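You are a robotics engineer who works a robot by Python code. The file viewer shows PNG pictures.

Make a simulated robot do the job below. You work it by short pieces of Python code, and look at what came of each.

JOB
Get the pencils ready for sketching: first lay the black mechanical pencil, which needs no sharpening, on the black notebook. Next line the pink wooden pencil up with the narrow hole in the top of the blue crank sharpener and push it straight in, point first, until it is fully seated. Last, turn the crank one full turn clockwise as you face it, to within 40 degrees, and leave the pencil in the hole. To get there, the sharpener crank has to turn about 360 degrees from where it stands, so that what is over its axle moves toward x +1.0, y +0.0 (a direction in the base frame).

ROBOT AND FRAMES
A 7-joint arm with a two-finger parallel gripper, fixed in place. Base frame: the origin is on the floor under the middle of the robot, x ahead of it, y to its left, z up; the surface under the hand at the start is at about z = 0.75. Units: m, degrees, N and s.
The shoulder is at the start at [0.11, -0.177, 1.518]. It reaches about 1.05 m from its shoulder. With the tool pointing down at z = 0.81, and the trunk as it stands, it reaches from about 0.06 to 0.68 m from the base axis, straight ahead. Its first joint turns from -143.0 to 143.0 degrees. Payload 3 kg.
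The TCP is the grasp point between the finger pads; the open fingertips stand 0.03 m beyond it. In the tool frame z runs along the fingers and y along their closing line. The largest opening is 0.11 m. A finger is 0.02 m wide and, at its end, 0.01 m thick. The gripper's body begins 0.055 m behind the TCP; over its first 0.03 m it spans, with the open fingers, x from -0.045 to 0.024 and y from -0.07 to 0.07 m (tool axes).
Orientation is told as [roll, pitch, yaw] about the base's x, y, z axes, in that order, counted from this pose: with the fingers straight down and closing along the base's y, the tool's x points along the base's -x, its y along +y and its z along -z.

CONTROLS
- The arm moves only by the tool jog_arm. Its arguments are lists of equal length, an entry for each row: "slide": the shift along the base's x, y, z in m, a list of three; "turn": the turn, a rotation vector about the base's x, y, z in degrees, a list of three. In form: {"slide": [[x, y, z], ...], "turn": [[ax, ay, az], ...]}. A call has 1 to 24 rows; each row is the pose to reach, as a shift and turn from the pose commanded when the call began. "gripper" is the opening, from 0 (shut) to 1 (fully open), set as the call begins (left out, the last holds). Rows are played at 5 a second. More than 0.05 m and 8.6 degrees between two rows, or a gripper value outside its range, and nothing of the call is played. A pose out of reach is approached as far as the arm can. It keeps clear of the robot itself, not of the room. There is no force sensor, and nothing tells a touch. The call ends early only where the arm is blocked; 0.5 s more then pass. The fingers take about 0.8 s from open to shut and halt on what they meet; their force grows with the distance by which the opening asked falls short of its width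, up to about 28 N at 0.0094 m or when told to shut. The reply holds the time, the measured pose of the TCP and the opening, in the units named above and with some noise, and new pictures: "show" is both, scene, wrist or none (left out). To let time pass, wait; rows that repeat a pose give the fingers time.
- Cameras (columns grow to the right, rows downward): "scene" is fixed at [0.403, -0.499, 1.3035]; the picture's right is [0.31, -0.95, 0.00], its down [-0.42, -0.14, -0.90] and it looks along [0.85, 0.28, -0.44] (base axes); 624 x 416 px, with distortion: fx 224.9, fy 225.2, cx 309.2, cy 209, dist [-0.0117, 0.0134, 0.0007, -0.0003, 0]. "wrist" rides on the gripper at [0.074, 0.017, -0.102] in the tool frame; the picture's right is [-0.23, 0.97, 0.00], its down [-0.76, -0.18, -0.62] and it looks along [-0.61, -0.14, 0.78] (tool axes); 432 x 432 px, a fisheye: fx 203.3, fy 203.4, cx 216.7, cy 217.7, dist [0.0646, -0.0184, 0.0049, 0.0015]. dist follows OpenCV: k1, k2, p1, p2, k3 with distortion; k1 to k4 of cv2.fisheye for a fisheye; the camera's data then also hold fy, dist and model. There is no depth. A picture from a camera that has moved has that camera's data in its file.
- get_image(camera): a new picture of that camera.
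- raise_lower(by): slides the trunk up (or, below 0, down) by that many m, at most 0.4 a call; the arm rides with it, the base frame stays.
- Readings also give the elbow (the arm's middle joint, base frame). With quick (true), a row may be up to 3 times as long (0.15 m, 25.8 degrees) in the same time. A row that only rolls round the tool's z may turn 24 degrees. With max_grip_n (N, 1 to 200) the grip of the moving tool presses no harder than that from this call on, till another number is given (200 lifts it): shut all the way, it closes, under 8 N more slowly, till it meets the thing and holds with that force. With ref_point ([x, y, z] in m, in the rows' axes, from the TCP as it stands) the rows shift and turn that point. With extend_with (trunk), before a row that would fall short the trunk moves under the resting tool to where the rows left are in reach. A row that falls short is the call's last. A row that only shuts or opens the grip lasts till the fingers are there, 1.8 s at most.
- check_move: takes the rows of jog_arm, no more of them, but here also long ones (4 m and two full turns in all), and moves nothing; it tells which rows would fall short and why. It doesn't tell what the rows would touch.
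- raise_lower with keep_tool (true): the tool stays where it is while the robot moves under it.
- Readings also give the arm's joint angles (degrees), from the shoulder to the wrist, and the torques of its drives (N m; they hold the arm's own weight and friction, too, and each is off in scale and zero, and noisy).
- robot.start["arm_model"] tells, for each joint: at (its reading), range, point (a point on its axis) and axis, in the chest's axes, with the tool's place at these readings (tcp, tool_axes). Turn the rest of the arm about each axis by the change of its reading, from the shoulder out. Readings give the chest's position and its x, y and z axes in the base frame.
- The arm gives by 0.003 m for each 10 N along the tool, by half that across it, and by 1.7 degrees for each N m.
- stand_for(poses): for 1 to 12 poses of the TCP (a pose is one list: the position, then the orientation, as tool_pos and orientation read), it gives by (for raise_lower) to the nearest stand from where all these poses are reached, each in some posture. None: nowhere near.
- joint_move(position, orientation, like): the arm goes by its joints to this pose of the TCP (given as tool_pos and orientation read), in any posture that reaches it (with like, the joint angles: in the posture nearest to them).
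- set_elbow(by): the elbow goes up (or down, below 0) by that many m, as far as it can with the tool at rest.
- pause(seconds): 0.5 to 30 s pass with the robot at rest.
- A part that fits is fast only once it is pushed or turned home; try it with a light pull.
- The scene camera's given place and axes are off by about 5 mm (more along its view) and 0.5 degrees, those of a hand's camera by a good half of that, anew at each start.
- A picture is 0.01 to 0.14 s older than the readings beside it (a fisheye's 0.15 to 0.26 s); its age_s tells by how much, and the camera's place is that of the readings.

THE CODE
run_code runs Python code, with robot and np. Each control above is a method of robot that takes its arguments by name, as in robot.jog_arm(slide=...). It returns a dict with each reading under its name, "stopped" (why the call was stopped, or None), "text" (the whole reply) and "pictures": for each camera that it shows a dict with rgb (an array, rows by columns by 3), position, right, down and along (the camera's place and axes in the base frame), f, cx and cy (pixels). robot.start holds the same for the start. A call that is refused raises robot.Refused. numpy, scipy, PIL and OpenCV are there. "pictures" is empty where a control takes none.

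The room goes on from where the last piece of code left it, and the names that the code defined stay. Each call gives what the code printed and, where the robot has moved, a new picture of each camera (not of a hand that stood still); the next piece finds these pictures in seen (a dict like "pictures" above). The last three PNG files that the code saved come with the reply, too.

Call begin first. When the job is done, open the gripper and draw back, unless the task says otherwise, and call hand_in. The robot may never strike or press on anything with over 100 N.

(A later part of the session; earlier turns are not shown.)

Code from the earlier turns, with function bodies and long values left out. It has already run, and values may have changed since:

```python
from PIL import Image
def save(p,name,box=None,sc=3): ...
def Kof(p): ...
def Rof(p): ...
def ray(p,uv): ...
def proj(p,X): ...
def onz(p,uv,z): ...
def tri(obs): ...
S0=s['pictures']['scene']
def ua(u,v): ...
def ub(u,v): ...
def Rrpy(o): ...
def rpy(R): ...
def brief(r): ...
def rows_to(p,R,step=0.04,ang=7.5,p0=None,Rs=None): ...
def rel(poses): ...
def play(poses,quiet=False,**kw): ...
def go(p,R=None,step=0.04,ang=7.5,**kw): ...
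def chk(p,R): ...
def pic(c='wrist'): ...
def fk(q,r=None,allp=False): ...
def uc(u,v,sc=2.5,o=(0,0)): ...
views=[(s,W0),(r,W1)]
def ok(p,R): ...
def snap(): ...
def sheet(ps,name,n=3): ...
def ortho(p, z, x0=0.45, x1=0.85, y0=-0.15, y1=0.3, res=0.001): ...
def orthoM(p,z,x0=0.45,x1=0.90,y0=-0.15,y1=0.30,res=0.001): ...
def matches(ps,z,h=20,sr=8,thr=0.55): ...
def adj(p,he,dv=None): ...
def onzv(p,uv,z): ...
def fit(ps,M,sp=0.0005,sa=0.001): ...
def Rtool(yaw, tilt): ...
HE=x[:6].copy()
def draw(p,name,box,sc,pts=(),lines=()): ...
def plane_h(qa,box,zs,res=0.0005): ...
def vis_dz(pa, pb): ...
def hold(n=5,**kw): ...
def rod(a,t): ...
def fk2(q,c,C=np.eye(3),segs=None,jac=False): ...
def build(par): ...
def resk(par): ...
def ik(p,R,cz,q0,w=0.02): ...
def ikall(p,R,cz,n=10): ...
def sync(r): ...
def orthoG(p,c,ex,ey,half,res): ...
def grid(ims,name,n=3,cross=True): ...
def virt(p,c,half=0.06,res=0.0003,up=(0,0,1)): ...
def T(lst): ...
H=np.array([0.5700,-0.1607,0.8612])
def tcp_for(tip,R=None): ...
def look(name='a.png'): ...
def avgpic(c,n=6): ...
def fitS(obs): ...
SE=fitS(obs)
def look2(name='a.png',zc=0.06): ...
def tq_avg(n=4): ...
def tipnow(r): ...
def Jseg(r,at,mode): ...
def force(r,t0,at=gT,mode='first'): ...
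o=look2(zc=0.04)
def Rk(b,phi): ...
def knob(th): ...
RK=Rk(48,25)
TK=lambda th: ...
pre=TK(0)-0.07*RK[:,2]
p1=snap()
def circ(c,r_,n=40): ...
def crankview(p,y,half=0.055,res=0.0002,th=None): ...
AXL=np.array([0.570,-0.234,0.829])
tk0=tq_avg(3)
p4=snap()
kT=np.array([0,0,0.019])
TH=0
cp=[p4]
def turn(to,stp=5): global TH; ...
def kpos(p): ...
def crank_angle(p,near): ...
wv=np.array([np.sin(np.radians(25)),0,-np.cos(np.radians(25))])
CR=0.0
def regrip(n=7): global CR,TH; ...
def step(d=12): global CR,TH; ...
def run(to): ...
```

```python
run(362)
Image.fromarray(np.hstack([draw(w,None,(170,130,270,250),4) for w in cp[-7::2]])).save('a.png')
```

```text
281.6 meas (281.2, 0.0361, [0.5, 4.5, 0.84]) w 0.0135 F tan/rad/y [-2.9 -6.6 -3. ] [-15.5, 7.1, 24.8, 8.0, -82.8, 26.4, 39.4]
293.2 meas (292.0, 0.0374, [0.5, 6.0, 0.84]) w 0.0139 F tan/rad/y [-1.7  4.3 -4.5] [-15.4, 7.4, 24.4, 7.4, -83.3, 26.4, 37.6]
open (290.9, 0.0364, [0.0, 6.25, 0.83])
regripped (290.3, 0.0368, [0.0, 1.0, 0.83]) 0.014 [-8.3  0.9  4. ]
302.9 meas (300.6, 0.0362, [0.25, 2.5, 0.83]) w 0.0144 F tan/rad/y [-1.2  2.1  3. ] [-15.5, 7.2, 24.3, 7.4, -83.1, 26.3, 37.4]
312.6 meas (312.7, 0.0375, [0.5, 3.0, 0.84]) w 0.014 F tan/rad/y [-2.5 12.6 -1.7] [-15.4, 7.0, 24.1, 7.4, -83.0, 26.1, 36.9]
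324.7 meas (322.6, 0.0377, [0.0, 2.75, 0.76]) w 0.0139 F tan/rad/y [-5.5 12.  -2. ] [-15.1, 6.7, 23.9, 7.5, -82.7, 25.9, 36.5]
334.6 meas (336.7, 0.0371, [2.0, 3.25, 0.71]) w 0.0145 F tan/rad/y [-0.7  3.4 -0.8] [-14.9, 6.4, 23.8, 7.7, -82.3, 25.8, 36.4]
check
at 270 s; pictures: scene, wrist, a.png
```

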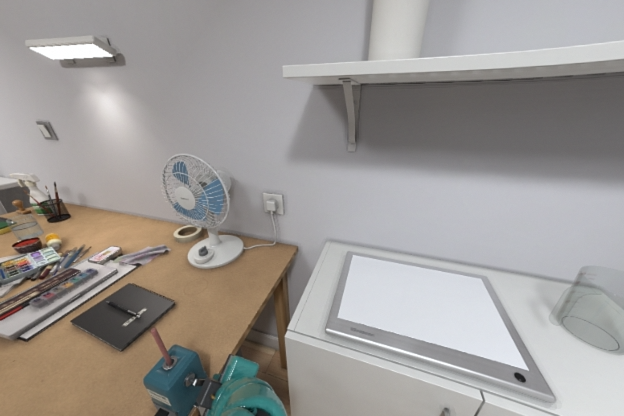

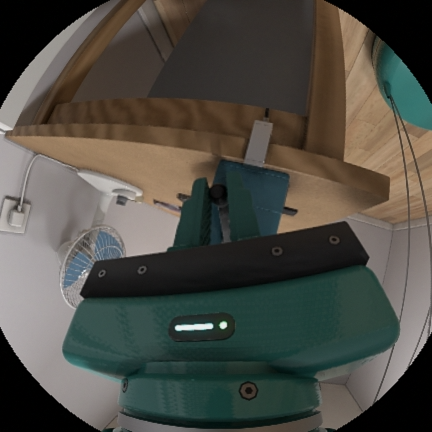

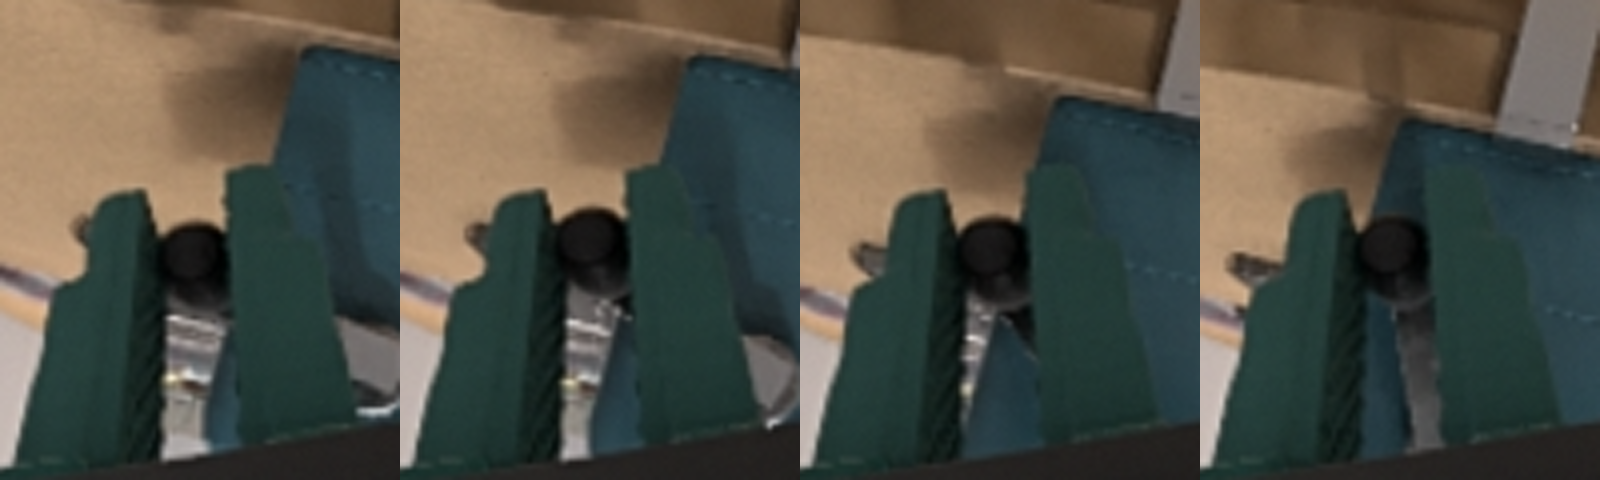

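```python
TH=334.0;CR=-0.0018
step(13);TH=347.0 if abs(TH-347)>4 else TH
step(362-TH)
Image.fromarray(np.hstack([draw(w,None,(170,130,270,250),4) for w in [p4]+cp[-2:]])).save('a.png')
```

```text
347.0 meas (345.2, 0.0374, [0.25, 2.25, 0.97]) w 0.014 F tan/rad/y [-1.  -2.   2.7] [-14.4, 5.8, 23.8, 8.2, -81.3, 25.7, 36.8]
362.0 meas (362.6, 0.0368, [0.25, 3.25, 0.97]) w 0.0139 F tan/rad/y [-5.3  2.5  3.8] [-14.0, 5.0, 23.9, 9.0, -80.2, 25.4, 38.0]
at 273 s; pictures: scene, wrist, a.png
```

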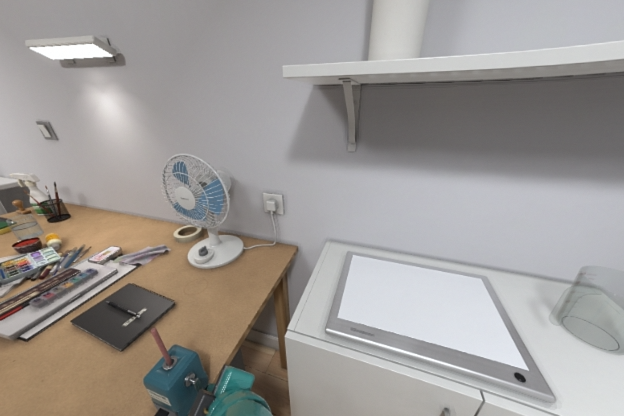

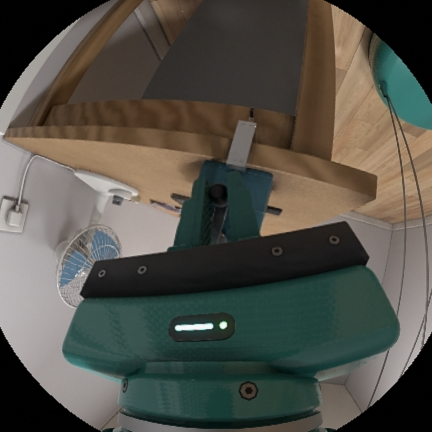

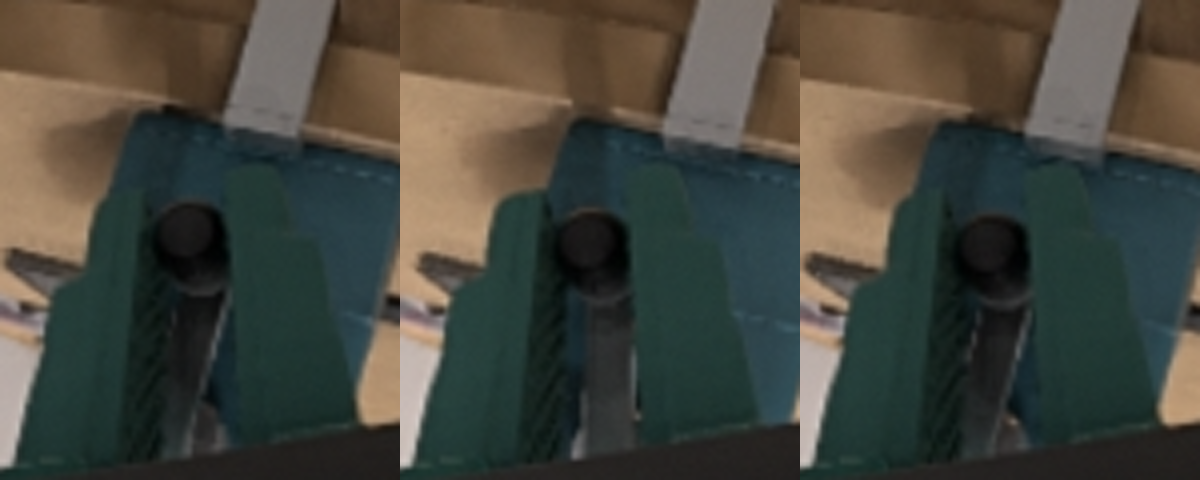

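```python
hold(5,gripper=0.3)
go(pre,RK,step=0.015);pf=snap()
go([0.52,-0.34,0.93],RK,step=0.03);hold(5,gripper=1.0);pf2=snap()
Sf=adj(avgpic('scene'),SE)
a=crankview(pf,-0.2135);b=crankview(p1,-0.2135)
c=orthoG(adj(pf2,HE),H+[0,-0.003,0.04],(1,0,0),(0,0,-1),0.0825,0.0003)
Image.fromarray(np.hstack([b,a,c])).save('a.png')
Image.fromarray(np.hstack([draw(w,None,(0,230,260,416),3) for w in (S0,Sf)])).save('b.png')
Image.fromarray(np.hstack([orthoG(w,H+[0,0,0.04],(1,0,0),(0,0,-1),0.095,0.0002)[:,275:675] for w in (o[1],Sf)])).save('c.png')
```

```text
t 274.6 pos [0.5641, -0.2464, 0.8025] ori [-32.3, -37.6, 111.0] w 0.0326 q [-13.6, 5.0, 23.7, 9.0, -79.9, 25.4, 37.4] tq [0.16, 9.97, 9.51, 1.82, 1.34, 0.32, 0.01] stopped None
t 276.1 pos [0.5433, -0.2935, 0.8538] ori [-32.1, -37.4, 110.8] w 0.0326 q [-9.0, 3.2, 28.3, 11.7, -73.6, 27.2, 43.1] tq [0.48, 9.3, 9.88, 2.06, 1.41, 0.1, -0.04] stopped None
t 277.8 pos [0.5207, -0.3408, 0.9286] ori [-32.2, -37.4, 110.8] w 0.0326 q [-2.1, 2.5, 34.1, 14.1, -64.9, 29.7, 48.6] tq [-0.11, 8.07, 10.37, 1.63, 1.38, 0.04, -0.02] stopped None
t 279.7 pos [0.5205, -0.3408, 0.9284] ori [-32.0, -37.5, 110.7] w 0.1093 q [-2.2, 2.5, 34.1, 14.1, -65.0, 29.7, 48.7] tq [0.52, 9.28, 10.77, 0.87, 1.41, 0.12, 0.02] stopped None
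at 280 s; pictures: scene, wrist, a.png, b.png, c.png
```

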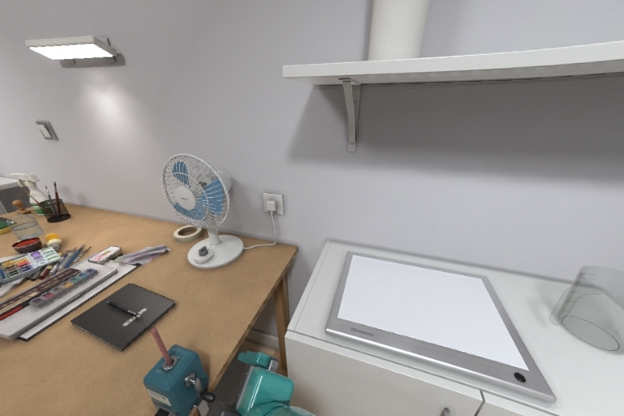

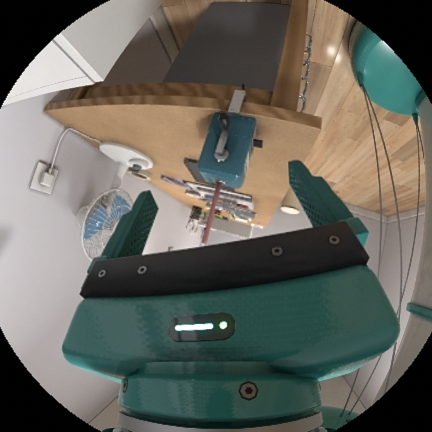

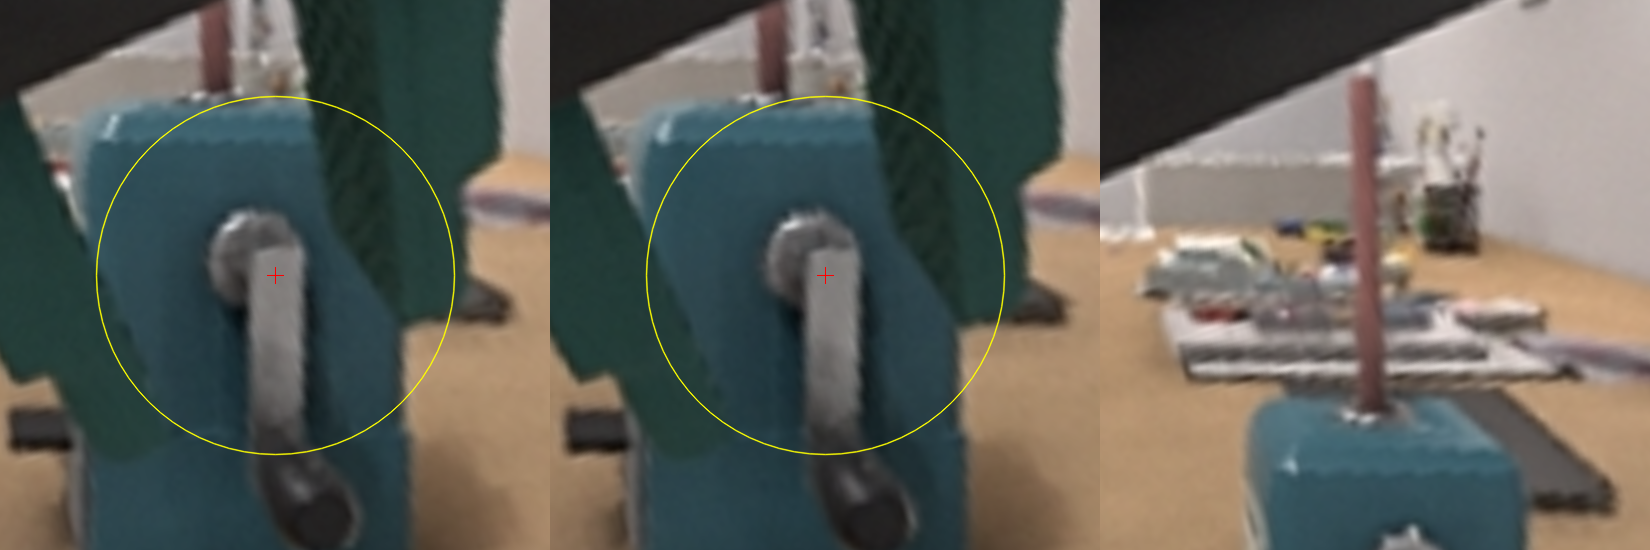

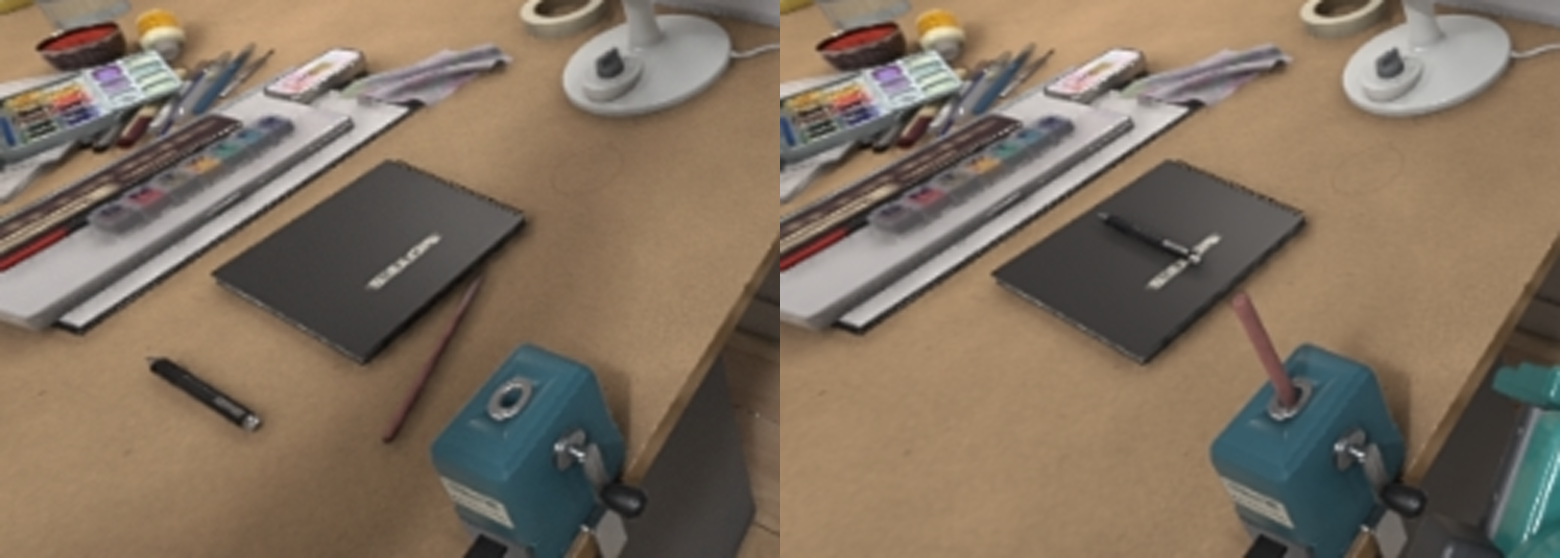

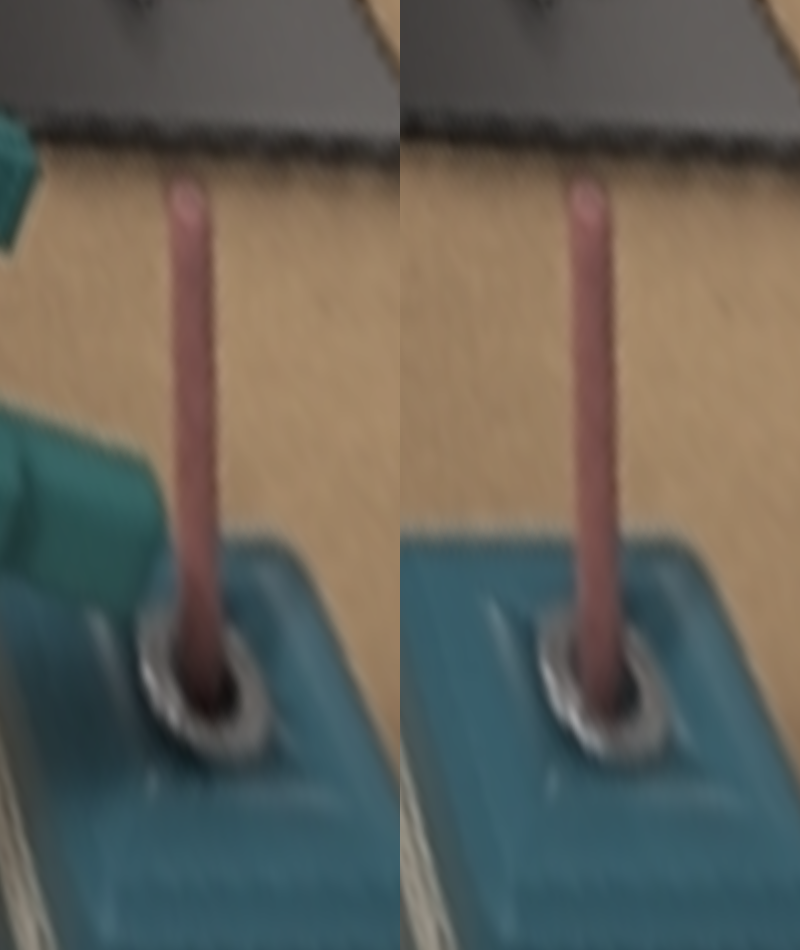

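Request:
hand_in()

```text
Handed in.
```

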